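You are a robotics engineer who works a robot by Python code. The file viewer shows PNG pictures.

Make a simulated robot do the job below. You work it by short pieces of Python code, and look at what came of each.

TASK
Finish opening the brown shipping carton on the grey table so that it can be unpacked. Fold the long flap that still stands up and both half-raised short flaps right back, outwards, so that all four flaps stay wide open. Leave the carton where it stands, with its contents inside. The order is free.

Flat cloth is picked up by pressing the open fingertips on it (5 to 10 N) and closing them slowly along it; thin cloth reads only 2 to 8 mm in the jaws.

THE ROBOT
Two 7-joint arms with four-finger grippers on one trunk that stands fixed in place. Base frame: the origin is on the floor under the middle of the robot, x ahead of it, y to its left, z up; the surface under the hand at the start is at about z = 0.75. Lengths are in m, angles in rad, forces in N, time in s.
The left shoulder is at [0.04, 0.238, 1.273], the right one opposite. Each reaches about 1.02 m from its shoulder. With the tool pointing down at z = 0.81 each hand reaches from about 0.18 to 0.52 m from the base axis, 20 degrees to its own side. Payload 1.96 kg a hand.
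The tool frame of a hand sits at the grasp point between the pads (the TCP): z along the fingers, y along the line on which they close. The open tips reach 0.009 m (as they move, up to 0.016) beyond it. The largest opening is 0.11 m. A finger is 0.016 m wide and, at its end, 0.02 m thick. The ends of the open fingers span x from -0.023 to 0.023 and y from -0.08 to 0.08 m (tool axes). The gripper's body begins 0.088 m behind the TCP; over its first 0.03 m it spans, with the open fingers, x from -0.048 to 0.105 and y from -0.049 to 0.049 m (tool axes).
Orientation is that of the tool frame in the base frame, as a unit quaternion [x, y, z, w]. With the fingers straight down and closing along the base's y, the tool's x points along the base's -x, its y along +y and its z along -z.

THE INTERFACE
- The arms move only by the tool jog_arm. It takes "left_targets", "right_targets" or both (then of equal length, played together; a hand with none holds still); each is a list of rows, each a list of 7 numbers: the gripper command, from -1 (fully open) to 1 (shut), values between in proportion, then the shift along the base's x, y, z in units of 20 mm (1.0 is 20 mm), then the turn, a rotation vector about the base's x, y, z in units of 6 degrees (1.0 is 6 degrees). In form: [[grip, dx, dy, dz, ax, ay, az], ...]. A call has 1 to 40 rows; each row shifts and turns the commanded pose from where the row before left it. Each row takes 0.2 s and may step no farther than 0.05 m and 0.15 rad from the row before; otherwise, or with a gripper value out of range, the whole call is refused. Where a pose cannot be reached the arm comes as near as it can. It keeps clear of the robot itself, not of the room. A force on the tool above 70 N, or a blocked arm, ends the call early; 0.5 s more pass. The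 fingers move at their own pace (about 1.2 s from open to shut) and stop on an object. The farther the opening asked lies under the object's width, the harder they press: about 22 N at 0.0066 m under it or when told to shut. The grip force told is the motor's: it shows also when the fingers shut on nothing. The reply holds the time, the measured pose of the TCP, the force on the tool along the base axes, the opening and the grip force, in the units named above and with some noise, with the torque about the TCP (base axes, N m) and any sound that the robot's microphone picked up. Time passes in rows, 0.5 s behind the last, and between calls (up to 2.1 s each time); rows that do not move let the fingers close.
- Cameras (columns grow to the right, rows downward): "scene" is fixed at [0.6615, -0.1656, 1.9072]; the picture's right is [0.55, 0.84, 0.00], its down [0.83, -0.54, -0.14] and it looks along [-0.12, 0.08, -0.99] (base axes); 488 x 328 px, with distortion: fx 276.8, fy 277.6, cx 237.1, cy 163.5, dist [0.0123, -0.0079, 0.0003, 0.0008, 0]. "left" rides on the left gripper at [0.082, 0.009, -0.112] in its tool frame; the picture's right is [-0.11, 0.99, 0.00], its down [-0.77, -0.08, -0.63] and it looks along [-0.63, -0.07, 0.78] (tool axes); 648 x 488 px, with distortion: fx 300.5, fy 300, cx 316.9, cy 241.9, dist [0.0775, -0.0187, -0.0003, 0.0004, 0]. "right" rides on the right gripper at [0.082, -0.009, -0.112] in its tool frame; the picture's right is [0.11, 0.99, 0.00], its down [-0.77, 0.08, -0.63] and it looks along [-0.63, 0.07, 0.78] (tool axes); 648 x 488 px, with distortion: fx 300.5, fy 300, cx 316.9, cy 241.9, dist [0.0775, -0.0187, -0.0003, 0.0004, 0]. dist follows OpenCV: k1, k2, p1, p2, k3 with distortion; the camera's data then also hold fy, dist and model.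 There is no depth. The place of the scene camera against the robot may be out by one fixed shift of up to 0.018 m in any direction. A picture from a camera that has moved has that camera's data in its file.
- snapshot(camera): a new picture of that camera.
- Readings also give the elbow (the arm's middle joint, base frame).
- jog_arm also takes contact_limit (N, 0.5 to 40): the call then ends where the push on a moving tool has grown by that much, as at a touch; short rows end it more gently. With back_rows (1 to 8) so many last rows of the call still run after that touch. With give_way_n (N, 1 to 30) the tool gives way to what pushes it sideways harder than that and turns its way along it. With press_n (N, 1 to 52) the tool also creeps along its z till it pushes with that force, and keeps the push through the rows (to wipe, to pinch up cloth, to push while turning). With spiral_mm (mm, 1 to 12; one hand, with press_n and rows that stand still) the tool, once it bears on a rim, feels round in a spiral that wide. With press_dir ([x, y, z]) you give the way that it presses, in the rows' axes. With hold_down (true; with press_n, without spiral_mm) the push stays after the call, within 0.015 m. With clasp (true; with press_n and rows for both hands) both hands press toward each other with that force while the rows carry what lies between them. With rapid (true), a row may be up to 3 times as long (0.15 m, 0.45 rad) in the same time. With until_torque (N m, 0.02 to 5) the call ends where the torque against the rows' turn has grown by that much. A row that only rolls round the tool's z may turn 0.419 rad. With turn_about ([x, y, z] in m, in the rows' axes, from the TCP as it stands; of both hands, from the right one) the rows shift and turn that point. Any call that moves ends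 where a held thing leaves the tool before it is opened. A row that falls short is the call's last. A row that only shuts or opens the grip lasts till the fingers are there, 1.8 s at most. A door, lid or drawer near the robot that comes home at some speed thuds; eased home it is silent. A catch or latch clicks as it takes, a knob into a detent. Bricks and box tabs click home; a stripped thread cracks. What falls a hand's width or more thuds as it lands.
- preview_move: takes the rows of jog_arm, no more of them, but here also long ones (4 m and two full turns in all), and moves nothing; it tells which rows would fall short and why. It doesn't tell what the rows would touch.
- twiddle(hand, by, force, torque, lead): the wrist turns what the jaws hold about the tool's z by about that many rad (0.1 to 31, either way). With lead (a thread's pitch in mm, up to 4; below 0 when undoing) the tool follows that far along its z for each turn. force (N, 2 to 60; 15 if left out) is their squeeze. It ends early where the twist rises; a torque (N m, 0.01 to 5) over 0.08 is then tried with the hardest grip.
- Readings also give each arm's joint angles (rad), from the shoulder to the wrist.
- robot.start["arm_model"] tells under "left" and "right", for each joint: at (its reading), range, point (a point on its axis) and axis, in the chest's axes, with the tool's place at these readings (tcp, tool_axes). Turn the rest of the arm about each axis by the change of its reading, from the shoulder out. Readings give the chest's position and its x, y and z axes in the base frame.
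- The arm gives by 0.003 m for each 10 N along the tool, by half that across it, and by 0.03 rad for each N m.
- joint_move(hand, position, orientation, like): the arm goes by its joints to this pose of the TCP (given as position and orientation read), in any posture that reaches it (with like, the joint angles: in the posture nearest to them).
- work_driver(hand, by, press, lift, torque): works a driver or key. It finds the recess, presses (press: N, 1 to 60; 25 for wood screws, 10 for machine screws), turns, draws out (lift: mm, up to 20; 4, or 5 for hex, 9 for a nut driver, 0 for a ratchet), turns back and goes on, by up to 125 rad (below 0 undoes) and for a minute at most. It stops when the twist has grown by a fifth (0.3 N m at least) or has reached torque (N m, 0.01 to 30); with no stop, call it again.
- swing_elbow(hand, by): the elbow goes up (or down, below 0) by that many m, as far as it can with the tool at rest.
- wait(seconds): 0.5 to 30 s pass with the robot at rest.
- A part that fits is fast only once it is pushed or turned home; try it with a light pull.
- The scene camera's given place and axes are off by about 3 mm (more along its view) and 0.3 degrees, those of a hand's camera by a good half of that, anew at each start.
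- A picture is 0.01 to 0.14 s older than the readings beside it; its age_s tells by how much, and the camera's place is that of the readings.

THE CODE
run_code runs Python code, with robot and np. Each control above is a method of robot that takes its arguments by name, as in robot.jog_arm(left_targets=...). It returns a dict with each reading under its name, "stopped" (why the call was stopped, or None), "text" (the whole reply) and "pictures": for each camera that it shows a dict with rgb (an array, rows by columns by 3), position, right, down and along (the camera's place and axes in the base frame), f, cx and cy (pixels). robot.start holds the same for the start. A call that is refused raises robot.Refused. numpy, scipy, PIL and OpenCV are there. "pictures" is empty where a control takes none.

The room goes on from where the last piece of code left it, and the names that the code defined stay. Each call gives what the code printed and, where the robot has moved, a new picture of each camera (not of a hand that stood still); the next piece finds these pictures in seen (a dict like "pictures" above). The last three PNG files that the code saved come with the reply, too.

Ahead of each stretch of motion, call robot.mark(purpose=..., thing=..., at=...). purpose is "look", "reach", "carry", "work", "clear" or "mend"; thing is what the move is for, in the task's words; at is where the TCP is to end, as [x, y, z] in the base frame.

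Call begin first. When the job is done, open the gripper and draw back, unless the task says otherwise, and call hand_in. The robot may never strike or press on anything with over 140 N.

Request:
begin()

```text
The code runs in /workdir/runs/start0.
clock: 0.0
left_position: [0.4352, 0.1038, 1.2311]
left_orientation: [0.108, 0.994, 0.0, -0.001]
left_wrist_force: [0.0, -1.0, -0.6]
left_torque: [0.02, 0.02, -0.03]
left_gripper_width: 0.1103
left_gripper_force: 0.1
left_joint angles: [1.829, 0.543, -1.339, 2.1, -1.967, 2.203, -2.513]
left_elbow: [0.4202, 0.438, 1.3813]
right_position: [0.3799, -0.2317, 1.2795]
right_orientation: [0.109, 0.994, 0.0, 0.0]
right_wrist_force: [0.3, -1.2, 0.3]
right_torque: [0.01, -0.01, -0.02]
right_gripper_width: 0.11
right_gripper_force: 0.0
right_joint angles: [1.876, 0.85, -1.187, 2.234, -1.95, 2.443, -2.347]
right_elbow: [0.3385, -0.55, 1.3782]
chest position: [0.0003, -0.0007, 1.2724]
chest axes: [[1.0, 0.0, 0.0], [0.0, 1.0, 0.0], [0.0, 0.0, 1.0]]
at 0 s; pictures: scene, right, left
```

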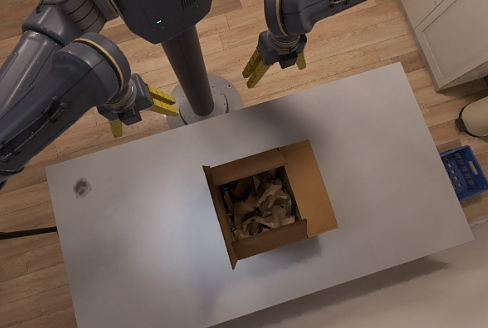

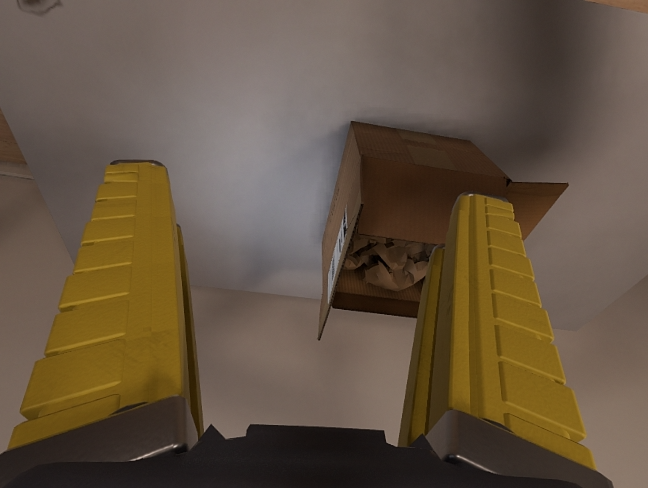

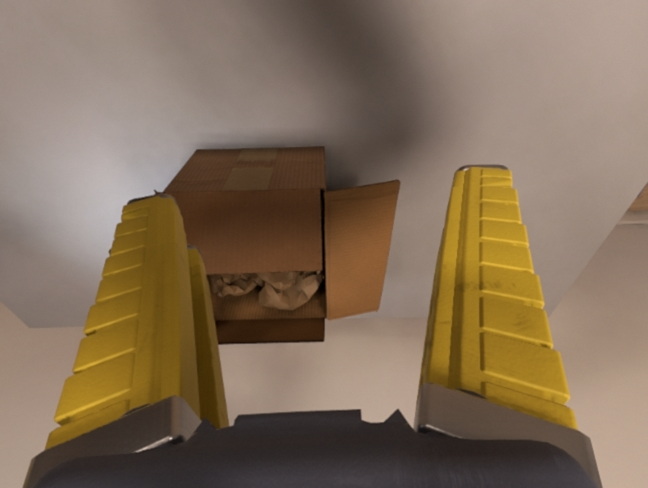

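```python
from PIL import Image
import cv2
P0=robot.start['pictures']
for k,p in P0.items():
    print(k,{a:(b if a!='rgb' else b.shape) for a,b in p.items()})
def crop(p,box,s,name,gain=1.0):
    im=Image.fromarray(np.clip(p['rgb'].astype(float)*gain,0,255).astype(np.uint8)).crop(box)
    im=im.resize((im.width*s,im.height*s),Image.BICUBIC); im.save(name)
crop(P0['scene'],(190,125,350,285),6,'a.png',1.6)
crop(P0['right'],(300,100,590,360),4,'b.png',1.8)
crop(P0['left'],(140,125,420,365),4,'c.png',1.5)
print(robot.start['arm_model'])
print([k for k in robot.start])
```

```text
scene {'position': array([ 0.6615, -0.1656,  1.9072]), 'right': array([0.5473, 0.8369, 0.    ]), 'down': array([ 0.8285, -0.5418, -0.1414]), 'along': array([-0.1183,  0.0774, -0.99  ]), 'f': 276.8, 'cx': 237.1, 'cy': 163.5, 'fy': 277.6, 'dist': array([ 0.0123, -0.0079,  0.0003,  0.0008,  0.    ]), 'model': 'radial', 'age_s': 0.019, 'rgb': (328, 488, 3)}
right {'position': array([ 0.299 , -0.2239,  1.3913]), 'right': array([1.099e-01, 9.939e-01, 9.000e-04]), 'down': array([ 0.7723, -0.0861,  0.6293]), 'along': array([ 0.6256, -0.0685, -0.7771]), 'f': 300.5, 'cx': 316.9, 'cy': 241.9, 'fy': 300.0, 'dist': array([ 0.0775, -0.0187, -0.0003,  0.0004,  0.    ]), 'model': 'radial', 'age_s': 0.051, 'rgb': (488, 648, 3)}
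left {'position': array([0.3533, 0.1288, 1.3445]), 'right': array([ 0.317 ,  0.9484, -0.0013]), 'down': array([ 0.738 , -0.2458,  0.6285]), 'along': array([ 0.5957, -0.2001, -0.7778]), 'f': 300.5, 'cx': 316.9, 'cy': 241.9, 'fy': 300.0, 'dist': array([ 0.0775, -0.0187, -0.0003,  0.0004,  0.    ]), 'model': 'radial', 'age_s': 0.046, 'rgb': (488, 648, 3)}
{'left': {'at': [1.82876, 0.5428, -1.33867, 2.09998, -1.96646, 2.20191, -2.51415], 'range': [[-1.15192, 2.96706], [-0.40143, 2.56563], [-2.56563, 2.56563], [0.03491, 2.51327], [-2.86234, 2.86234], [-2.86234, 2.86234], [-3.00197, 3.00197]], 'point': [[0.04, 0.1611, 0.0], [0.04, 0.2383, 0.0], [0.1499, 0.3069, 0.029], [0.4205, 0.4393, 0.1082], [0.4459, 0.3325, 0.1415], [0.4345, 0.1035, 0.1865], [0.4344, 0.1035, 0.1315]], 'axis': [[0.0, -1.0, 0.0], [-0.255, 0.0, 0.9669], [-0.8279, -0.5166, -0.2184], [0.3631, -0.197, -0.9107], [0.049, 0.9801, -0.1925], [0.6468, 0.5762, 0.4997], [0.0005, 0.0003, 1.0]], 'slides': [False, False, False, False, False, False, False], 'tcp': [0.4344, 0.1035, -0.0414], 'tool_axes': [[-0.9769, 0.2138, 0.0004], [0.2139, 0.9769, -0.0004], [-0.0005, -0.0003, -1.0]]}, 'right': {'at': [1.87605, 0.8505, -1.18647, 2.2335, -1.94918, 2.44416, -2.34747], 'range': [[-1.15192, 2.96706], [-0.40143, 2.56563], [-2.56563, 2.56563], [0.03491, 2.51327], [-2.86234, 2.86234], [-2.86234, 2.86234], [-3.00197, 3.00197]], 'point': [[0.04, -0.1611, 0.0], [0.04, -0.2383, 0.0], [0.1235, -0.3381, 0.0263], [0.3366, -0.5507, 0.1065], [0.3696, -0.4541, 0.1589], [0.3808, -0.2335, 0.2348], [0.3808, -0.2334, 0.1798]], 'axis': [[0.0, -1.0, 0.0], [0.3006, 0.0, -0.9538], [0.6291, -0.7517, 0.1983], [-0.5474, -0.2473, 0.7995], [0.0481, 0.9445, 0.325], [-0.4731, 0.7256, -0.4997], [-0.0003, 0.0005, -1.0]], 'slides': [False, False, False, False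, False, False, False], 'tcp': [0.3807, -0.2333, 0.007], 'tool_axes': [[-0.9767, 0.2147, 0.0004], [0.2147, 0.9767, 0.0004], [-0.0003, 0.0005, -1.0]]}}
['stopped', 'text', 'clock', 'left_position', 'left_orientation', 'left_wrist_force', 'left_torque', 'left_gripper_width', 'left_gripper_force', 'left_joint angles', 'left_elbow', 'right_position', 'right_orientation', 'right_wrist_force', 'right_torque', 'right_gripper_width', 'right_gripper_force', 'right_joint angles', 'right_elbow', 'chest position', 'chest axes', 'pictures', 'arm_model']
at 0 s; pictures: a.png, b.png, c.png
```

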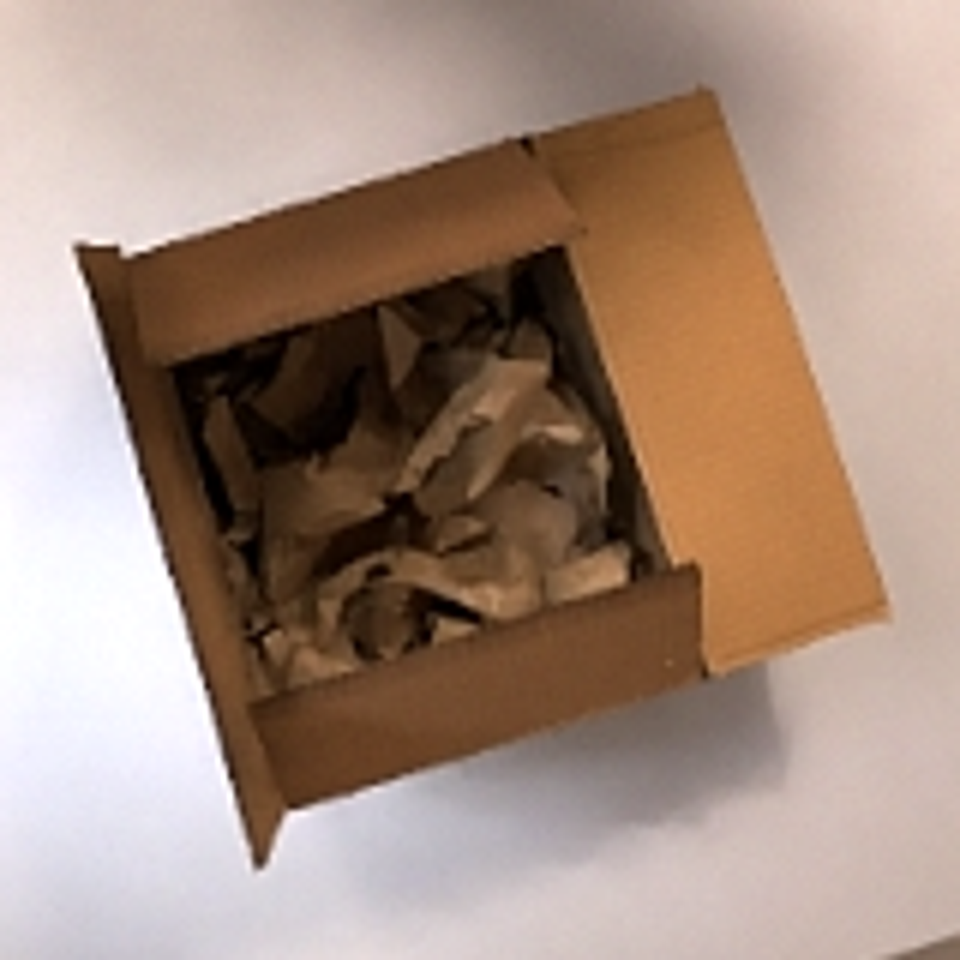

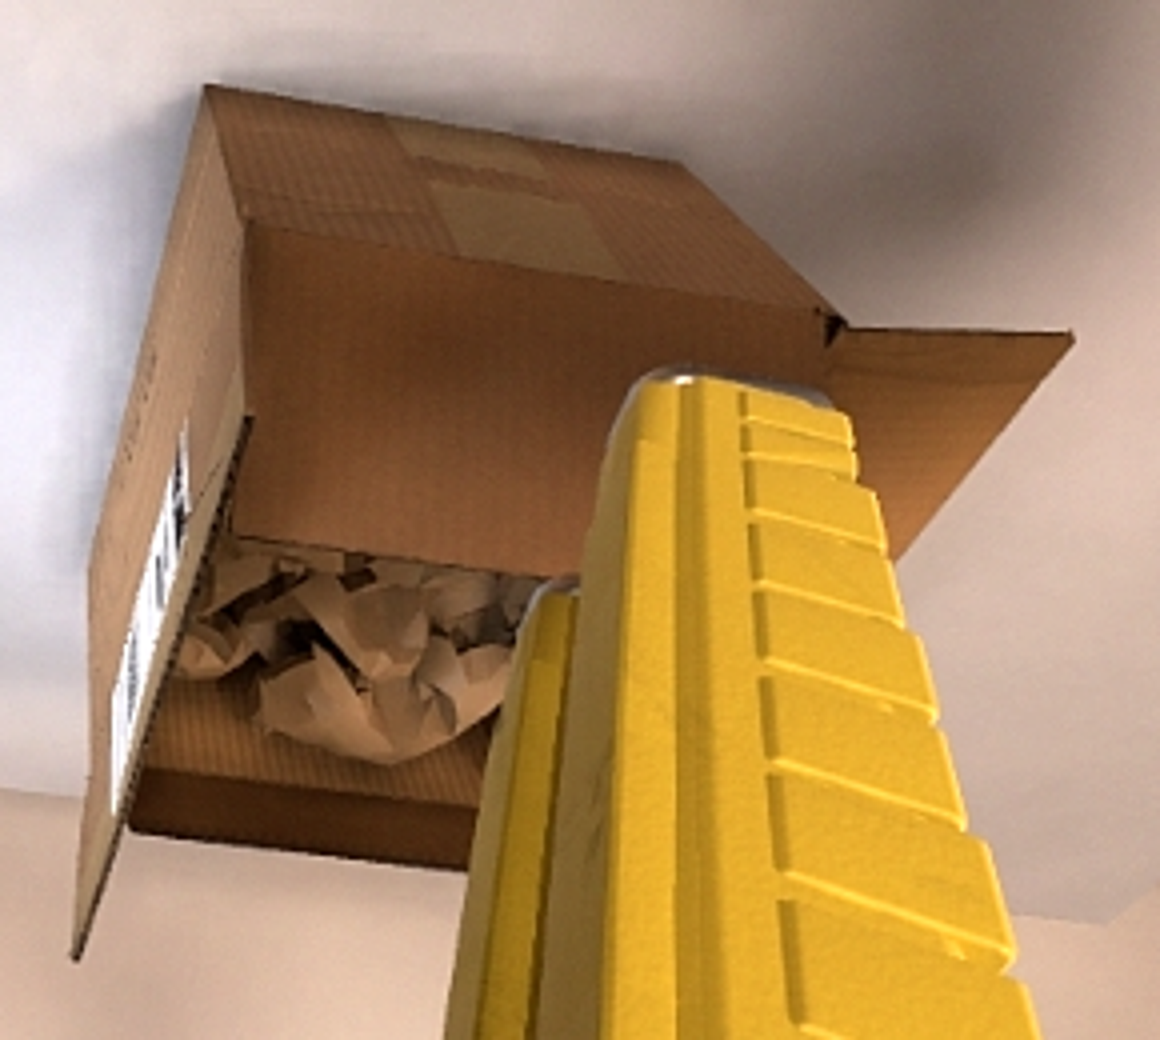

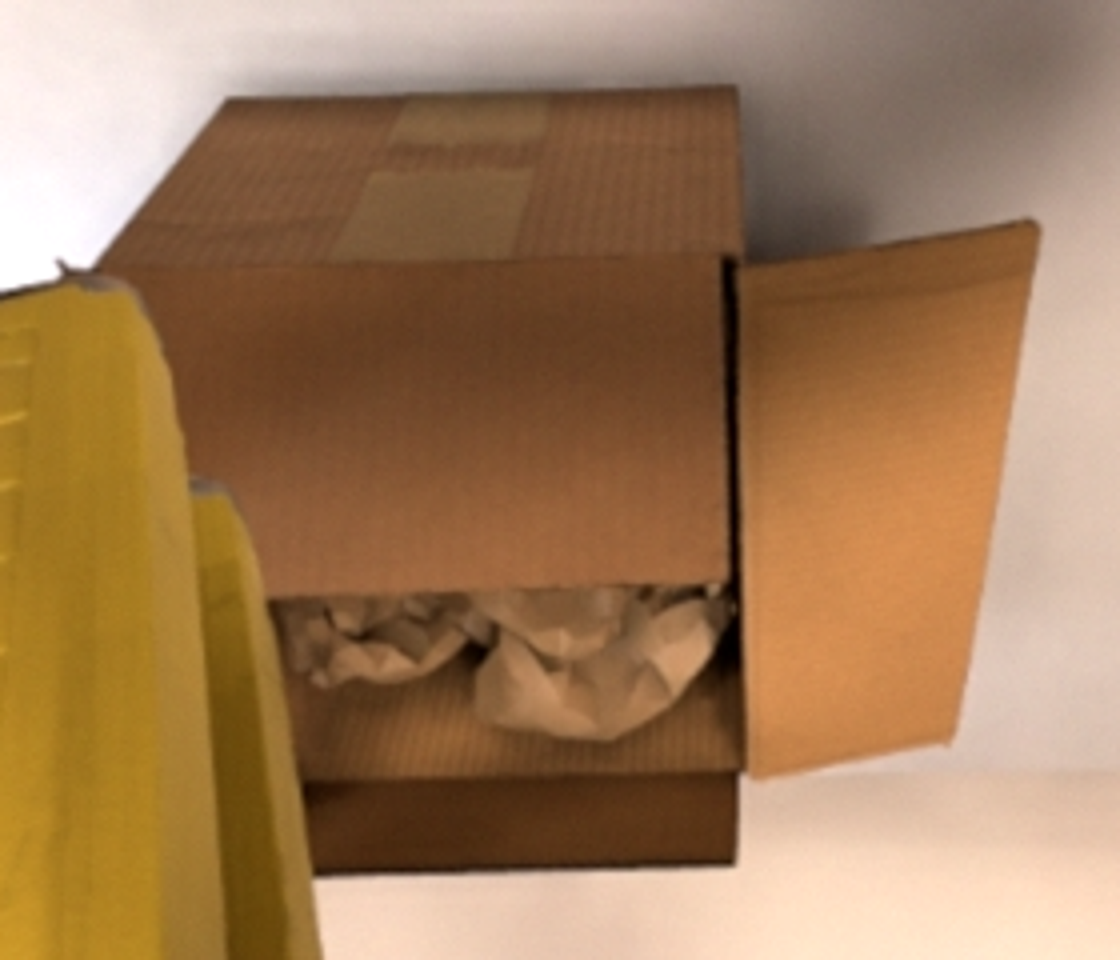

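```python
from scipy.optimize import least_squares
from scipy.spatial.transform import Rotation as Rot
def proj(p,X,shift=np.zeros(3)):
    X=np.atleast_2d(X)-np.array(p['position'])-shift
    c=np.stack([X@p['right'],X@p['down'],X@p['along']],1)
    K=np.array([[p['f'],0,p['cx']],[0,p['fy'],p['cy']],[0,0,1]])
    return cv2.projectPoints(c,np.zeros(3),np.zeros(3),K,np.array(p['dist']))[0][:,0]
def ray(p,uv):
    K=np.array([[p['f'],0,p['cx']],[0,p['fy'],p['cy']],[0,0,1]])
    x,y=cv2.undistortPoints(np.array([[uv]],float),K,np.array(p['dist']))[0,0]
    d=x*p['right']+y*p['down']+p['along']; return np.array(p['position']),d/np.linalg.norm(d)
def un(o,s,X): return np.array(o)+(np.array(X)+.5)/s-.5
obs={'scene':((190,125),6,dict(tNR=(128,260),tNL=(530,138),tFL=(708,675),tFR=(285,808),RN=(78,245),RF=(260,868),LN=(712,88),LF=(890,618),NR=(150,368),NL=(582,232),FR=(248,708),FL=(697,563))),
'right':((300,100),4,dict(bNR=(207,86),bNL=(680,162),tNR=(245,220),tNL=(835,315),LN=(1073,335),RN=(250,417),RF=(76,960),NR=(235,537),FR=(130,830))),
'left':((140,125),4,dict(bNR=(228,99),bNL=(737,86),tNL=(738,258),LN=(1037,222),LF=(950,742),tFL=(748,775),NL=(727,582),FL=(736,863),RN=(60,262)))}
def model(q):
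    cx,cy,yaw,L,W,zt,zb,fl,fs,aR,aL,aN,aF,g=q[:14]
    u=np.array([np.cos(yaw),np.sin(yaw),0]);v=np.array([-np.sin(yaw),np.cos(yaw),0]);z=np.array([0,0,1.]);c=np.array([cx,cy,0])
    M={}
    for n,su in(('N',-1),('F',1)):
        for m,sv in(('R',-1),('L',1)):
            b=c+su*u*L/2+sv*v*W/2
            M['t'+n+m]=b+z*zt;M['b'+n+m]=b+z*zb
            a=aR if m=='R' else aL
            M[m+n]=b+z*zt+fl*(-sv*v*np.cos(a)+z*np.sin(a))
            a=aN if n=='N' else aF
            M[n+m]=b+z*zt-sv*v*g+fs*(-su*u*np.cos(a)+z*np.sin(a))
    return M
def res(q):
    M=model(q);r=[]
    for k,(o,s,d) in obs.items():
        for n,X in d.items():
            r+=list(proj(P0[k],M[n],q[14:17] if k=='scene' else np.zeros(3))[0]-un(o,s,X))
    return np.r_[r,q[14:17]/0.012]
q0=[.65,0,.3,.3,.25,.9,.75,.12,.12,1.6,3,1,1,.005,0,0,0]
f=least_squares(res,q0);Q=f.x
print(np.round(Q,4),np.degrees(Q[[2,9,10,11,12]]));print(np.round(f.fun,1))
for k,x in model(Q).items():print(k,np.round(x,3))
```

```text
[ 7.1670e-01 -1.0260e-01 -2.9350e-01  3.5450e-01  2.6300e-01  8.9370e-01
  7.4070e-01  1.0900e-01  1.4730e-01  1.5079e+00  3.1256e+00  9.5400e-01
  9.5740e-01  1.3300e-02  1.8700e-02  1.5000e-03 -8.0000e-04] [-16.81561027  86.396892   179.08188176  54.65857225  54.85501909]
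[ -2.2  -2.1  -1.2  -1.6  -0.7   3.2  -1.3   2.8   4.8  -4.6   4.8  -0.5
  -3.6  -1.4  -1.7   3.9   1.4  -1.1  -0.6   1.1   1.1  -0.9  -1.9   1.6
  -1.4   0.3  -0.8   2.5  -3.3  -3.8  -5.6  -3.3  -6.    1.4   8.  -21.8
   3.5 -11.7   0.7   0.2   1.7   0.6   2.6  -0.2   4.2   0.4   6.4  -6.8
  -1.6   0.6  -0.5   5.5   4.   -2.7   3.1  -0.1   2.2  -0.4  -8.6  33.5
   1.6   0.1  -0.1]
tNR [ 0.509 -0.177  0.894]
bNR [ 0.509 -0.177  0.741]
RN [ 0.511 -0.171  1.003]
NR [ 0.594 -0.189  1.014]
tNL [0.585 0.075 0.894]
bNL [0.585 0.075 0.741]
LN [0.617 0.179 0.895]
NL [0.663 0.037 1.014]
tFR [ 0.848 -0.28   0.894]
bFR [ 0.848 -0.28   0.741]
RF [ 0.85  -0.273  1.003]
FR [ 0.771 -0.243  1.014]
tFL [ 0.924 -0.028  0.894]
bFL [ 0.924 -0.028  0.741]
LF [0.956 0.076 0.895]
FL [ 0.839 -0.016  1.014]
at 0 s; pictures: none, as the robot has not moved
```

```python
def tri(rays):
    A=sum(np.eye(3)-np.outer(d,d) for o,d in rays);b=sum((np.eye(3)-np.outer(d,d))@o for o,d in rays)
    X=np.linalg.solve(A,b);return X,[float(np.round(np.linalg.norm(np.cross(X-o,d)),4)) for o,d in rays]
names=set(n for k in obs for n in obs[k][2])
for n in sorted(names):
    rs=[(k,ray(P0[k],un(o,s,d[n]))) for k,(o,s,d) in obs.items() if n in d]
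    if len(rs)>1:
        X,e=tri([r for k,r in rs]);print(n,[k for k,r in rs],np.round(X,3),e)
        if len(rs)==3:
            for i,j in((0,1),(0,2),(1,2)):
                X,e=tri([rs[i][1],rs[j][1]]);print('    ',i,j,np.round(X,3),e)
```

```text
FL ['scene', 'left'] [ 0.817 -0.013  1.03 ] [0.0006, 0.0006]
FR ['scene', 'right'] [ 0.751 -0.246  1.029] [0.0011, 0.0011]
LF ['scene', 'left'] [0.927 0.084 0.904] [0.002, 0.002]
LN ['scene', 'right', 'left'] [0.61  0.181 0.904] [0.0013, 0.001, 0.0011]
     0 1 [0.61  0.183 0.902] [0.0006, 0.0006]
     0 2 [0.61  0.181 0.907] [0.0008, 0.0008]
     1 2 [0.61  0.18  0.905] [0.0008, 0.0008]
NL ['scene', 'left'] [0.643 0.037 1.032] [0.0015, 0.0015]
NR ['scene', 'right'] [ 0.578 -0.194  1.035] [0.0017, 0.0017]
RF ['scene', 'right'] [ 0.816 -0.279  1.053] [0.0019, 0.0019]
RN ['scene', 'right', 'left'] [ 0.507 -0.178  0.988] [0.0207, 0.0413, 0.0399]
     0 1 [ 0.507 -0.19   1.064] [0.0014, 0.0014]
     0 2 [ 0.49  -0.19   0.926] [0.0094, 0.0094]
     1 2 [ 0.518 -0.171  0.977] [0.0388, 0.0388]
bNL ['right', 'left'] [0.575 0.068 0.755] [0.0013, 0.0013]
bNR ['right', 'left'] [ 0.504 -0.175  0.754] [0.0001, 0.0001]
tFL ['scene', 'left'] [ 0.89  -0.027  0.927] [0.0013, 0.0013]
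tNL ['scene', 'right', 'left'] [0.576 0.066 0.925] [0.0005, 0.0015, 0.0011]
     0 1 [0.576 0.067 0.923] [0.0005, 0.0005]
     0 2 [0.576 0.066 0.927] [0.0002, 0.0002]
     1 2 [0.575 0.066 0.926] [0.0012, 0.0012]
tNR ['scene', 'right'] [ 0.505 -0.175  0.92 ] [0.0008, 0.0008]
at 0 s; pictures: none, as the robot has not moved
```

```python
del obs['left'][2]['RN']
f=least_squares(res,q0,loss='soft_l1');Q=f.x
print(np.round(Q,4),np.degrees(Q[[2,9,10,11,12]]));print(np.round(f.fun,1))
for k,x in model(Q).items():print(k,np.round(x,3))
def onz(p,uv,z):
    o,d=ray(p,uv);return o+d*(z-o[2])/d[2]
for uv in[(46,167),(401,62),(474,238),(77,327)]:print(onz(P0['scene'],uv,.752))
```

```text
[ 6.9660e-01 -1.0190e-01 -2.8660e-01  3.2750e-01  2.5120e-01  9.2870e-01
  7.5480e-01  1.2300e-01  1.2760e-01  1.6607e+00  3.3339e+00  9.4900e-01
  9.3830e-01  5.6000e-03 -1.3000e-03  1.8000e-03 -3.2000e-03] [-16.42304047  95.14999597 191.01872     54.37238178  53.7578431 ]
[-0.8 -0.1 -0.5  0.1 -0.6  0.9 -0.4  0.7  0.3 -1.6  0.2  0.3 -0.5  0.4
 -0.  -0.6  0.6 -0.3  1.1  0.5  0.4 -1.  -0.   0.1 -0.3 -0.1 -2.   0.9
 -0.4  1.8 -0.   1.5  0.5  0.2  0.5 -9.5 -1.  -0.9  0.1 -1.3  1.4 -0.
 -0.5  0.1 -1.8 -0.  -0.7  0.1  0.  -0.8  2.4 -0.5  0.1  0.8  0.4  0.2
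  0.8  0.5 -0.1  0.2 -0.3]
tNR [ 0.504 -0.176  0.929]
bNR [ 0.504 -0.176  0.755]
RN [ 0.501 -0.187  1.051]
NR [ 0.577 -0.192  1.032]
tNL [0.575 0.065 0.929]
bNL [0.575 0.065 0.755]
LN [0.609 0.181 0.905]
NL [0.645 0.038 1.032]
tFR [ 0.818 -0.269  0.929]
bFR [ 0.818 -0.269  0.755]
RF [ 0.815 -0.279  1.051]
FR [ 0.747 -0.242  1.032]
tFL [ 0.889 -0.028  0.929]
bFL [ 0.889 -0.028  0.755]
LF [0.923 0.088 0.905]
FL [ 0.815 -0.012  1.032]
[ 0.09663675 -0.75467622  0.752     ]
[0.54138388 0.77907813 0.752     ]
[1.29951582 0.55863097 0.752     ]
[ 0.71742725 -0.94383929  0.752     ]
at 0 s; pictures: none, as the robot has not moved
```

```python
AM=robot.start['arm_model'];CH=np.array([0,0,1.273])
def fk(hand,q,pts=False):
    m=AM[hand];R=np.eye(3);t=np.zeros(3);PP=[]
    for i in range(7):
        a=np.array(m['axis'][i]);a=a/np.linalg.norm(a);p=np.array(m['point'][i])
        PP.append(R@p+t+CH)
        Ri=Rot.from_rotvec(a*(q[i]-m['at'][i])).as_matrix()
        t=t+R@(p-Ri@p);R=R@Ri
    T=R@np.array(m['tcp'])+t+CH;A=R@np.array(m['tool_axes']).T
    return (T,A,np.array(PP)) if pts else (T,A)
def ik(hand,p,A,q0):
    rg=np.array(AM[hand]['range'])
    def r(q):
        T,B=fk(hand,q);return np.r_[(T-p)*10,Rot.from_matrix(B@A.T).as_rotvec(),0.003*(q-q0)]
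    s=least_squares(r,np.clip(q0,rg[:,0]+.03,rg[:,1]-.03),bounds=(rg[:,0]+.02,rg[:,1]-.02))
    return s.x,np.linalg.norm(s.fun[:3])/10,np.linalg.norm(s.fun[3:6])
yaw=Q[2];U=np.array([np.cos(yaw),np.sin(yaw),0]);V=np.array([-np.sin(yaw),np.cos(yaw),0]);Z=np.array([0,0,1.])
C=np.array([Q[0],Q[1],0.927]);L=Q[3];W=Q[4]
A0=np.stack([-U,V,-Z],1)
def Rv(a,deg):return Rot.from_rotvec(np.array(a)*np.radians(deg)).as_matrix()
qr=np.array(robot.start['right_joint angles'])
for roll in(0,90,180,-90):
  for phi,s,h in((50,-.07,.07),(60,.09,.02),(60,.08,-.04),(65,.06,-.04),(70,.05,-.04)):
    A=Rv(V,-(90-phi))@A0@Rv([0,0,1],roll)
    p=C+U*(L/2+s)+Z*h-V*.075
    q,e1,e2=ik('right',p,A,np.r_[qr[:6],qr[6]+np.radians(roll)])
    print(roll,phi,np.round(p,3),np.round(q,2),round(e1,4),round(e2,3),round(np.linalg.norm(p-A[:,2]*.228-[.04,-.238,1.273]),3))
```

```text
0 50 [ 0.765 -0.2    0.997] [ 1.46  0.55 -1.66  1.6  -2.84  1.57 -2.11] 0.0 0.0 0.599
0 60 [ 0.919 -0.246  0.947] [ 1.38  0.17 -1.46  0.46 -2.37  1.19 -2.78] 0.0 0.0 0.781
0 60 [ 0.909 -0.243  0.887] [ 1.31  0.14 -1.46  0.4  -2.37  1.09 -2.74] 0.0 0.0 0.783
0 65 [ 0.89  -0.237  0.887] [ 1.31  0.17 -1.46  0.49 -2.36  1.21 -2.77] 0.0 0.0 0.779
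0 70 [ 0.88  -0.234  0.887] [ 1.33  0.12 -1.45  0.36 -2.29  1.28 -2.9 ] 0.0 0.0 0.785
90 50 [ 0.765 -0.2    0.997] [ 1.46  0.55 -1.66  1.6  -2.84  1.57 -0.54] 0.0 0.0 0.599
90 60 [ 0.919 -0.246  0.947] [ 1.38  0.17 -1.46  0.46 -2.37  1.19 -1.2 ] 0.0 0.0 0.781
90 60 [ 0.909 -0.243  0.887] [ 1.31  0.14 -1.46  0.4  -2.37  1.09 -1.17] 0.0 0.0 0.783
90 65 [ 0.89  -0.237  0.887] [ 1.31  0.17 -1.46  0.49 -2.36  1.21 -1.2 ] 0.0 0.0 0.779
90 70 [ 0.88  -0.234  0.887] [ 1.33  0.13 -1.45  0.36 -2.29  1.28 -1.33] 0.0 0.0 0.785
180 50 [ 0.765 -0.2    0.997] [ 1.46  0.55 -1.66  1.6  -2.84  1.57  1.04] 0.0 0.0 0.599
180 60 [ 0.919 -0.246  0.947] [ 1.38  0.17 -1.46  0.46 -2.37  1.19  0.37] 0.0 0.0 0.781
180 60 [ 0.909 -0.243  0.887] [ 1.31  0.14 -1.46  0.4  -2.37  1.09  0.4 ] 0.0 0.0 0.783
180 65 [ 0.89  -0.237  0.887] [ 1.31  0.17 -1.46  0.49 -2.36  1.21  0.37] 0.0 0.0 0.779
180 70 [ 0.88  -0.234  0.887] [ 1.33  0.13 -1.45  0.36 -2.29  1.28  0.24] 0.0 0.0 0.785
-90 50 [ 0.765 -0.2    0.997] [ 1.95  0.27 -2.54  1.6  -2.33  0.91 -2.98] 0.0 0.0 0.599
-90 60 [ 0.919 -0.246  0.947] [ 1.68  0.23 -2.55  0.99 -2.23  0.51 -2.98] 0.0071 0.353 0.781
-90 60 [ 0.909 -0.243  0.887] [ 1.58  0.2  -2.55  0.92 -2.23  0.49 -2.98] 0.0068 0.316 0.783
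-90 65 [ 0.89  -0.237  0.887] [ 1.62  0.22 -2.55  1.01 -2.2   0.51 -2.98] 0.0071 0.353 0.779
-90 70 [ 0.88  -0.234  0.887] [ 1.63  0.24 -2.55  1.05 -2.17  0.5  -2.98] 0.0081 0.41 0.785
at 0 s; pictures: none, as the robot has not moved
```

```python
last=robot.start
def pose(h):return np.array(last[h+'_position']),Rot.from_quat(last[h+'_orientation']).as_matrix()
def rows(h,poses,g=1,start=None):
    p,A=start if start is not None else pose(h);out=[]
    for i,(p2,A2) in enumerate(poses):
        gg=g[i] if hasattr(g,'__len__') else g
        out.append([float(gg),*map(float,(p2-p)/.02),*map(float,Rot.from_matrix(A2@A.T).as_rotvec()/np.radians(6))]);p,A=p2,A2
    return out
def bez(ctrl,A1,A2,n,rot=(0,1)):
    from math import comb
    ctrl=np.array(ctrl);k=len(ctrl)-1;t=np.linspace(0,1,400)
    B=sum(comb(k,i)*((1-t)**(k-i)*t**i)[:,None]*ctrl[i] for i in range(k+1))
    s=np.r_[0,np.cumsum(np.linalg.norm(np.diff(B,axis=0),axis=1))];s/=s[-1]
    w=np.minimum(1,np.minimum(np.arange(1,n+1)/2.5,np.arange(n,0,-1)/3.5));w=np.cumsum(w)/w.sum()
    rv=Rot.from_matrix(A2@A1.T).as_rotvec()
    return [(np.array([np.interp(x,s,B[:,j]) for j in range(3)]),Rot.from_rotvec(rv*np.clip((x-rot[0])/(rot[1]-rot[0]),0,1)).as_matrix()@A1) for x in w]
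def lim(r):
    r=np.array(r);return round(np.linalg.norm(r[:,1:4],axis=1).max()*.02,3),round(np.linalg.norm(r[:,4:],axis=1).max()*np.radians(6),3)
def fp(H,out,th,r,off):
    t=np.radians(th);return H+r*(-np.cos(t)*out+np.sin(t)*Z)+off*(-np.sin(t)*out-np.cos(t)*Z)
HR=C-V*W/2-U*0.02
pR0=fp(HR,-V,95,.092,.048)
p,A=pose('right')
app=bez([p,np.r_[pR0[:2],1.22],pR0+Z*.08,pR0],A,A0,14)
foldR=[(fp(HR,-V,95,.092,.032),A0)]+[(fp(HR,-V,t,.092,.021),A0) for t in np.linspace(98,245,16)]
r1=rows('right',app);print(lim(r1),np.round([a[0] for a in app],3))
print(robot.preview_move(right_targets=rows('right',app+foldR))['text'])
```

```text
(np.float64(0.035), np.float64(0.006)) [[ 0.393 -0.229  1.276]
 [ 0.42  -0.224  1.27 ]
 [ 0.454 -0.217  1.26 ]
 [ 0.486 -0.211  1.249]
 [ 0.519 -0.205  1.235]
 [ 0.549 -0.199  1.219]
 [ 0.578 -0.193  1.2  ]
 [ 0.604 -0.188  1.176]
 [ 0.626 -0.184  1.149]
 [ 0.641 -0.181  1.117]
 [ 0.65  -0.179  1.083]
 [ 0.653 -0.179  1.053]
 [ 0.653 -0.179  1.033]
 [ 0.653 -0.179  1.023]]
every row is in reach
at 0 s; pictures: scene
```

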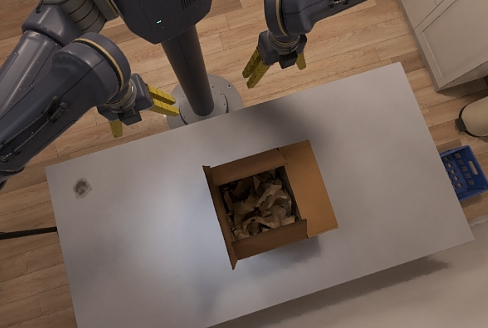

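```python
robot.mark(purpose='reach',thing='the long flap that still stands up',at=pR0.tolist())
last=robot.jog_arm(right_targets=r1);print(last['text'],pR0)
```

```text
clock: 3.3
left_position: [0.4351, 0.1038, 1.2311]
left_orientation: [0.108, 0.994, 0.0, -0.001]
left_wrist_force: [0.1, 0.0, 0.2]
left_torque: [-0.03, -0.02, 0.02]
left_gripper_width: 0.1103
left_gripper_force: 0.0
left_joint angles: [1.829, 0.543, -1.339, 2.1, -1.967, 2.203, -2.513]
left_elbow: [0.4202, 0.438, 1.3813]
right_position: [0.654, -0.1799, 1.0249]
right_orientation: [0.141, 0.99, -0.001, -0.003]
right_wrist_force: [-0.2, -0.5, 0.5]
right_torque: [0.02, 0.0, -0.02]
right_gripper_width: 0.0001
right_gripper_force: 18.7
right_joint angles: [1.471, 0.553, -1.466, 1.52, -2.307, 1.986, -2.553]
right_elbow: [0.4315, -0.4466, 1.2387]
right joints allow a turn about the tool's z of: [5.76, -0.524]
chest position: [0.0003, -0.0007, 1.2724]
chest axes: [[1.0, 0.0, 0.0], [0.0, 1.0, 0.0], [0.0, 0.0, 1.0]] [ 0.65317834 -0.17857192  1.02283339]
at 3 s; pictures: scene, right
```

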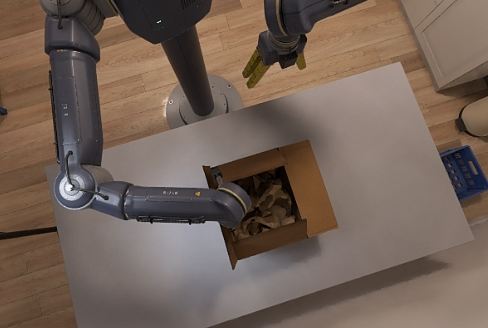

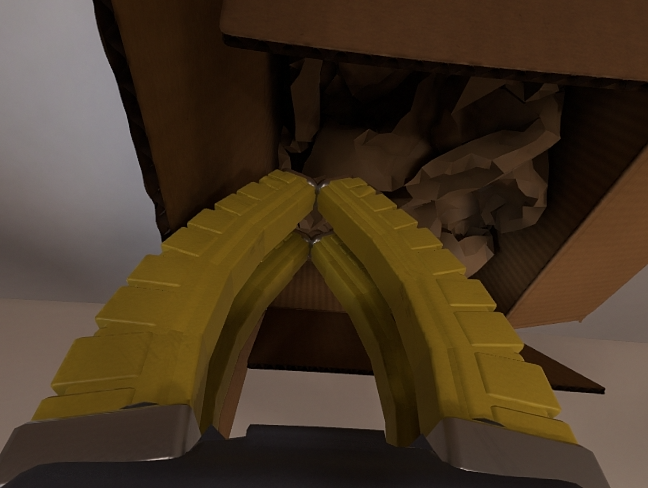

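```python
p,A=pose('right');pc=seen['right']
for uv in[(278,170),(246,185),(215,205),(187,226),(162,246),(130,276),(96,318),(52,380),(33,420),(0,440),(360,180),(392,198),(425,230),(465,272),(500,320),(545,380),(575,440),(606,450)]:
    o,d=ray(pc,uv);o=A.T@(o-p);d=A.T@d
    print(uv,[np.round(o+d*(x-o[0])/d[0],3) for x in(.023,.007)])
```

```text
(278, 170) [array([ 0.023, -0.018,  0.008]), array([ 0.007, -0.021,  0.041])]
(246, 185) [array([ 0.023, -0.029, -0.007]), array([ 0.007, -0.035,  0.021])]
(215, 205) [array([ 0.023, -0.036, -0.023]), array([ 0.007, -0.044,  0.001])]
(187, 226) [array([ 0.023, -0.041, -0.036]), array([ 0.007, -0.051, -0.015])]
(162, 246) [array([ 0.023, -0.045, -0.046]), array([ 0.007, -0.055, -0.028])]
(130, 276) [array([ 0.023, -0.047, -0.057]), array([ 0.007, -0.058, -0.043])]
(96, 318) [array([ 0.023, -0.048, -0.069]), array([ 0.007, -0.059, -0.058])]
(52, 380) [array([ 0.023, -0.048, -0.082]), array([ 0.007, -0.059, -0.075])]
(33, 420) [array([ 0.023, -0.047, -0.089]), array([ 0.007, -0.058, -0.083])]
(0, 440) [array([ 0.023, -0.049, -0.091]), array([ 0.007, -0.061, -0.086])]
(360, 180) [array([0.023, 0.016, 0.006]), array([0.007, 0.023, 0.038])]
(392, 198) [array([ 0.023,  0.028, -0.007]), array([0.007, 0.038, 0.022])]
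(425, 230) [array([ 0.023,  0.035, -0.027]), array([ 0.007,  0.047, -0.004])]
(465, 272) [array([ 0.023,  0.041, -0.046]), array([ 0.007,  0.055, -0.029])]
(500, 320) [array([ 0.023,  0.043, -0.063]), array([ 0.007,  0.058, -0.05 ])]
(545, 380) [array([ 0.023,  0.045, -0.077]), array([ 0.007,  0.06 , -0.068])]
(575, 440) [array([ 0.023,  0.044, -0.088]), array([ 0.007,  0.059, -0.082])]
(606, 450) [array([ 0.023,  0.049, -0.089]), array([ 0.007,  0.065, -0.084])]
at 3 s; pictures: none, as the robot has not moved
```

```python
def offy(rel):return np.interp(min(rel,180-rel),[0,5,15,30,50,90],[.046,.043,.036,.027,.022,.016])
def poseR(t,r=.095,extra=0):
    al=np.interp(t,[140,245],[0,25]);return fp(HR,-V,t,r,offy(t-90-al)+extra),Rv(U,al)@A0
thR=np.arange(95,246,10.)
print(robot.preview_move(right_targets=rows('right',[poseR(t) for t in thR]))['text'])
def show(h):
    print({k:np.round(last[h+'_'+k],3).tolist() for k in('position','wrist_force','torque','joint angles','elbow')},last['stopped'],[l for l in last['text'].split('\n') if 'sound' in l or 'hear' in l])
robot.mark(purpose='work',thing='the long flap that still stands up',at=poseR(245)[0].tolist())
last=robot.jog_arm(right_targets=rows('right',[poseR(t) for t in thR[:4]]));show('right')
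```

```text
every row is in reach
{'position': [0.634, -0.248, 1.017], 'wrist_force': [0.4, 0.1, 1.2], 'torque': [0.01, 0.0, 0.01], 'joint angles': [1.463, 0.707, -1.473, 1.625, -2.29, 1.946, -2.571], 'elbow': [0.394, -0.503, 1.239]} None []
at 5 s; pictures: scene, right
```

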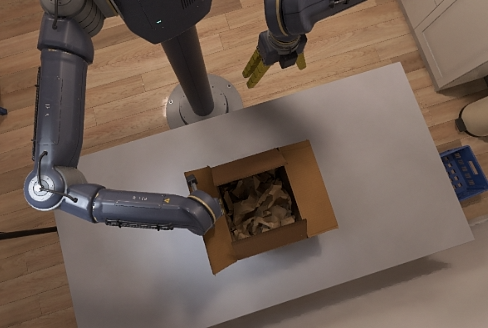

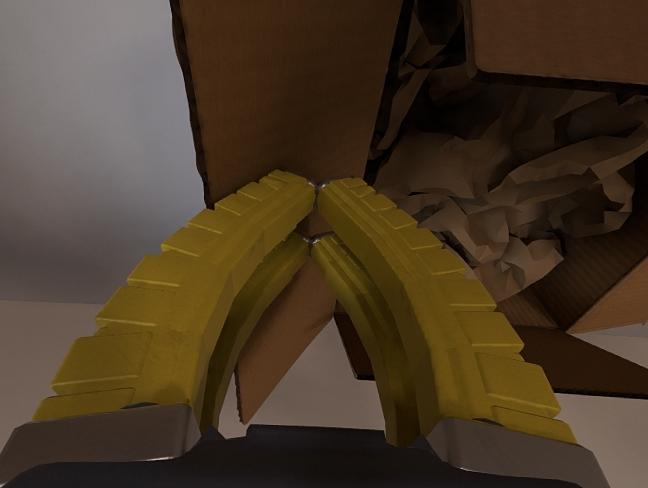

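```python
last=robot.jog_arm(right_targets=rows('right',[poseR(t) for t in thR[4:]]));show('right')
crop(seen['scene'],(150,115,350,295),5,'a.png',1.6)
```

```text
{'position': [0.623, -0.276, 0.852], 'wrist_force': [-0.2, -0.9, 0.8], 'torque': [-0.03, -0.05, -0.02], 'joint angles': [0.976, 0.848, -1.206, 1.553, -2.044, 1.332, -2.658], 'elbow': [0.31, -0.552, 1.108]} None []
at 7 s; pictures: scene, right, a.png
```

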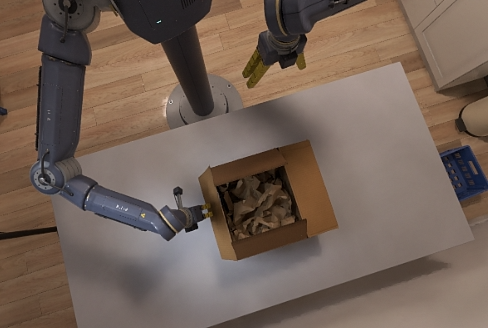

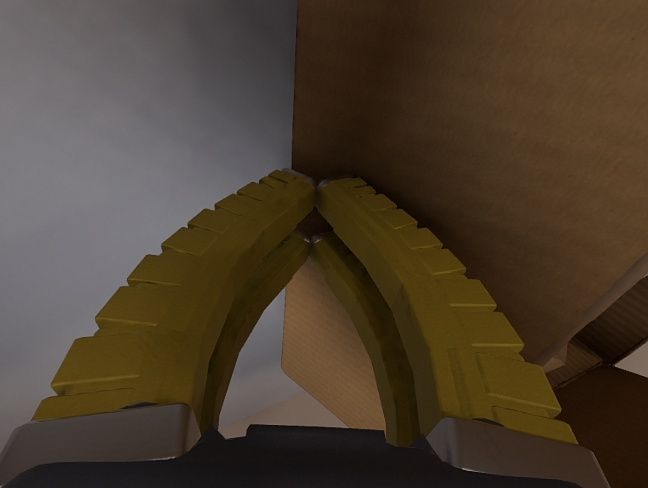

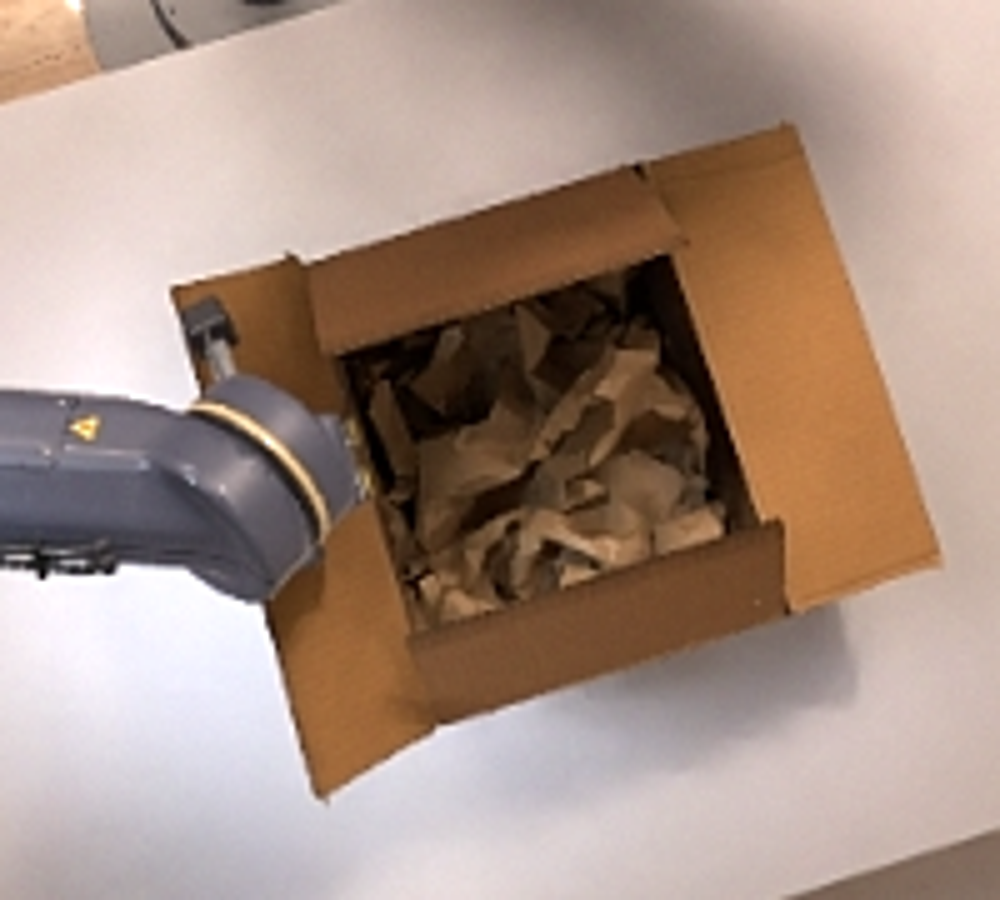

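```python
p,A=pose('right')
e=HR-V*.085+Z*.085
robot.mark(purpose='clear',thing='the long flap that still stands up',at=e.tolist())
r=rows('right',bez([p,HR-V*.115-Z*.035,e],A,A,8));print(lim(r))
last=robot.jog_arm(right_targets=r);show('right')
crop(last['pictures']['scene'],(150,115,350,295),5,'a.png',1.6)
```

```text
(np.float64(0.029), np.float64(0.0))
{'position': [0.618, -0.298, 1.01], 'wrist_force': [0.3, -0.1, 0.5], 'torque': [0.0, 0.01, 0.0], 'joint angles': [1.197, 0.951, -1.164, 1.691, -1.997, 1.597, -2.663], 'elbow': [0.305, -0.581, 1.184]} None []
Traceback (most recent call last):
  File "code11", line 7, in <module>
    crop(last['pictures']['scene'],(150,115,350,295),5,'a.png',1.6)
         ~~~~~~~~~~~~~~~~^^^^^^^^^
KeyError: 'scene'
at 9 s; pictures: scene, right
```

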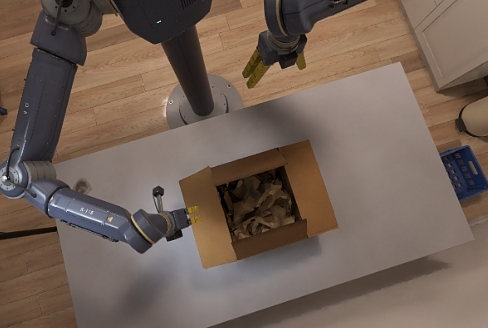

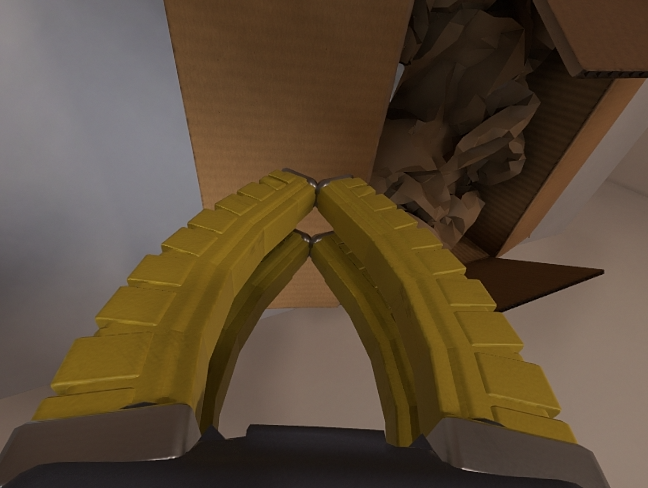

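```python
def overlay(p,flap,angs,box,s,name,gain=1.6,shift=np.zeros(3)):
    im=Image.fromarray(np.clip(p['rgb'].astype(float)*gain,0,255).astype(np.uint8)).crop(box)
    im=np.array(im.resize((im.width*s,im.height*s),Image.BICUBIC))
    cols=[(255,0,0),(0,255,0),(0,128,255),(255,0,255),(0,255,255)]
    for fl in flap:
      H,out,ax,hw={'R':(C-V*W/2,-V,U,L/2),'L':(C+V*W/2,V,U,L/2),'N':(C-U*L/2,-U,V,W/2-.006),'F':(C+U*L/2,U,V,W/2-.006)}[fl]
      for a,c in zip(angs,cols):
        T=fp(H,out,a,.125,0);cs=[H-ax*hw,T-ax*hw,T+ax*hw,H+ax*hw]
        X=np.concatenate([np.linspace(cs[i],cs[i+1],20) for i in range(3)])
        d=X-p['position'];X=X[(d@p['along'])>.58*np.linalg.norm(d,axis=1)]
        if len(X)==0:continue
        for uv in (proj(p,X,shift)-box[:2]+.5)*s-.5:cv2.circle(im,tuple(int(x) for x in uv),2,c,-1)
    Image.fromarray(im).save(name)
overlay(seen['scene'],'R',[170,190,210],(150,115,350,295),5,'a.png',shift=Q[14:17])
overlay(seen['right'],'R',[170,190,210],(0,0,648,488),2,'b.png')
```

```text
at 9 s; pictures: a.png, b.png
```

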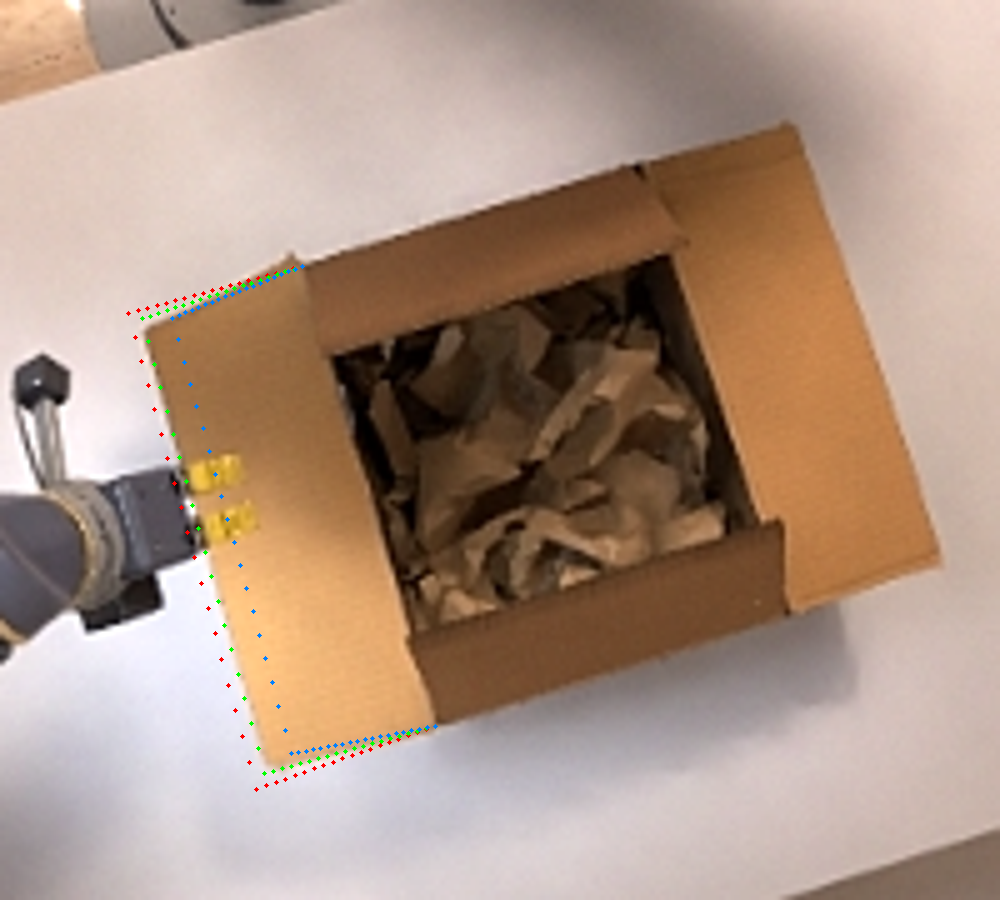

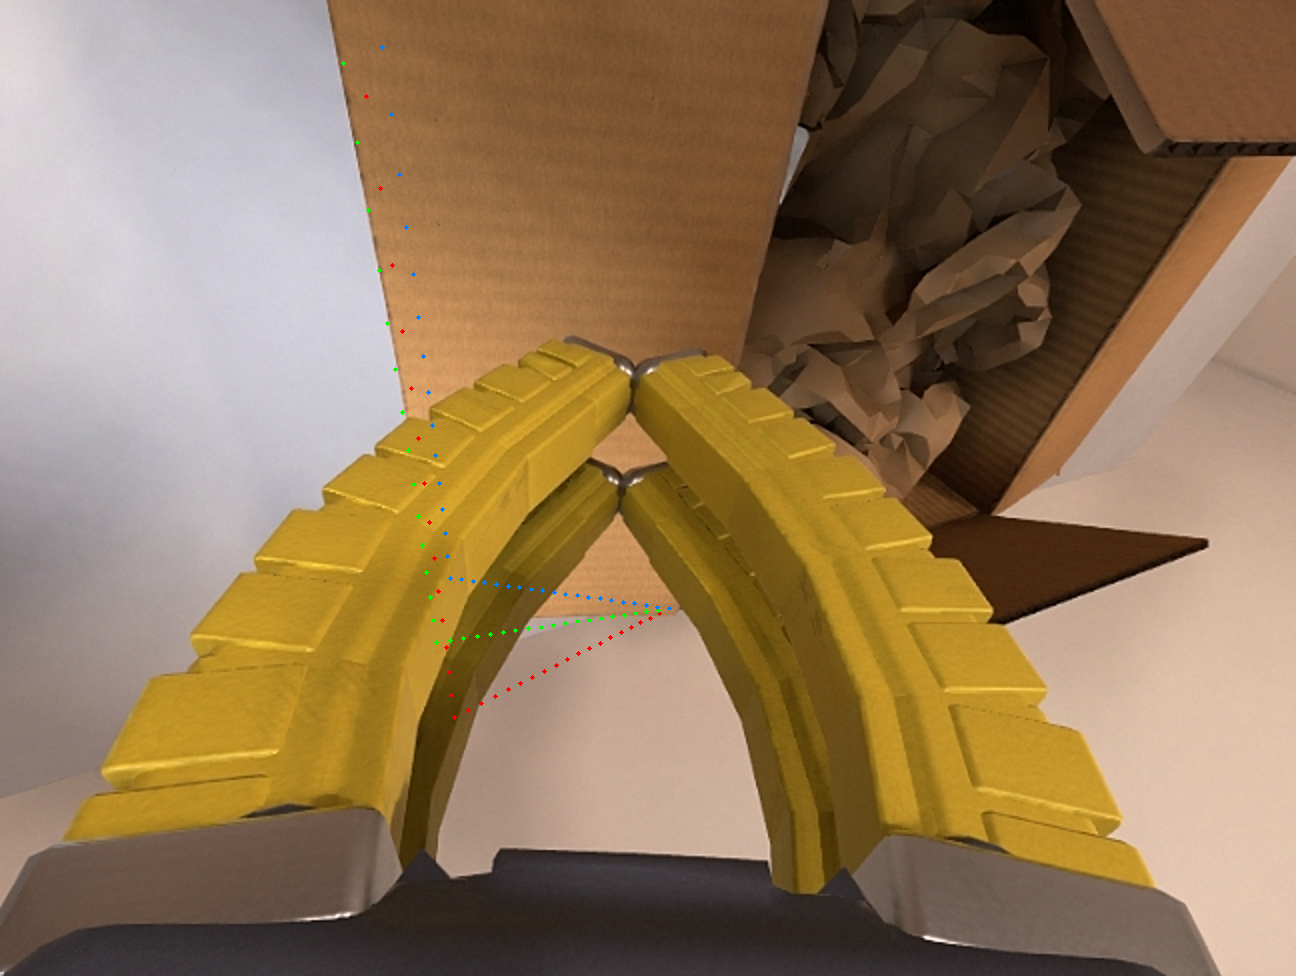

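```python
HN=C-U*L/2+V*.015
def poseN(t):
    if t<=90:
        return fp(HN,-U,t,.126,0)+U*.025-Z*.029,A0
    al=np.interp(t,[170,245],[0,12]);rel=np.radians(t-90-al)
    return fp(HN,-U,t,np.interp(t,[90,130],[.097,.092]),.002+.023*abs(np.cos(rel))+.013*np.sin(rel)),Rv(V,-al)@A0
thN=np.r_[54,63,72,81,90,np.linspace(100,245,15)]
pN0=poseN(54)[0]+U*.016
p,A=pose('left')
app=bez([p,np.r_[pN0[:2],1.19],pN0+Z*.08,pN0],A,A0,14)
r1=rows('left',app);print(lim(r1),np.round(pN0,3),np.round(poseN(245)[1][:,2],2))
t=robot.preview_move(left_targets=rows('left',app+[poseN(t) for t in thN]))['text'];print(t)
if 'every row is in reach' in t:
    robot.mark(purpose='reach',thing='the near half-raised short flap',at=pN0.tolist())
    last=robot.jog_arm(left_targets=r1);show('left')
```

```text
(np.float64(0.034), np.float64(0.006)) [ 0.654 -0.074  1.   ] [ 0.2  -0.06 -0.98]
every row is in reach
{'position': [0.654, -0.075, 0.999], 'wrist_force': [0.1, 0.2, 0.1], 'torque': [0.02, 0.0, -0.01], 'joint angles': [1.518, 0.042, -1.611, 1.185, -2.182, 1.833, -2.861], 'elbow': [0.485, 0.222, 1.25]} None []
at 13 s; pictures: scene, left
```

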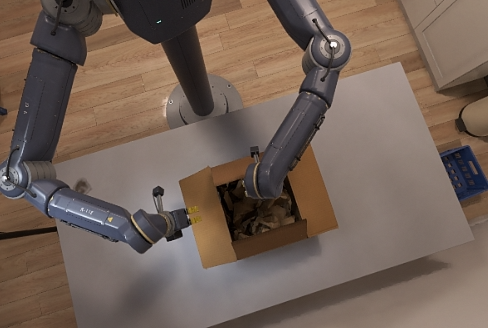

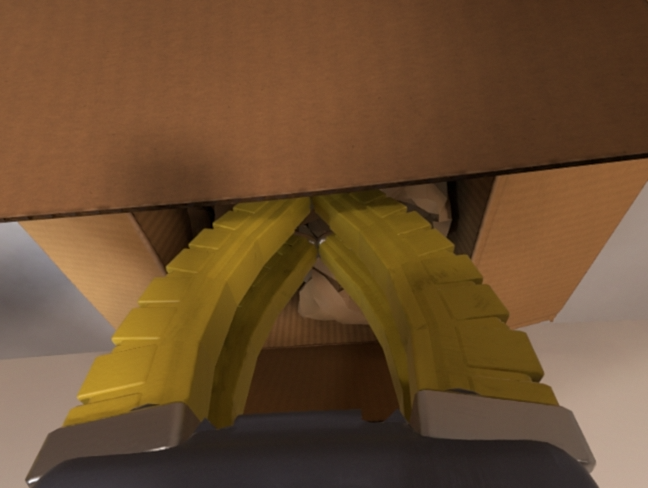

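```python
r=rows('left',[poseN(t) for t in thN]);print(lim(r))
robot.mark(purpose='work',thing='the near half-raised short flap',at=poseN(245)[0].tolist())
last=robot.jog_arm(left_targets=r);show('left')
```

```text
(np.float64(0.02), np.float64(0.029))
{'position': [0.48, -0.022, 0.857], 'wrist_force': [-0.5, -0.7, -0.5], 'torque': [-0.05, -0.01, -0.02], 'joint angles': [1.29, 0.281, -1.78, 1.944, -2.639, 1.656, -2.171], 'elbow': [0.454, 0.328, 1.146]} None []
at 17 s; pictures: scene, left
```

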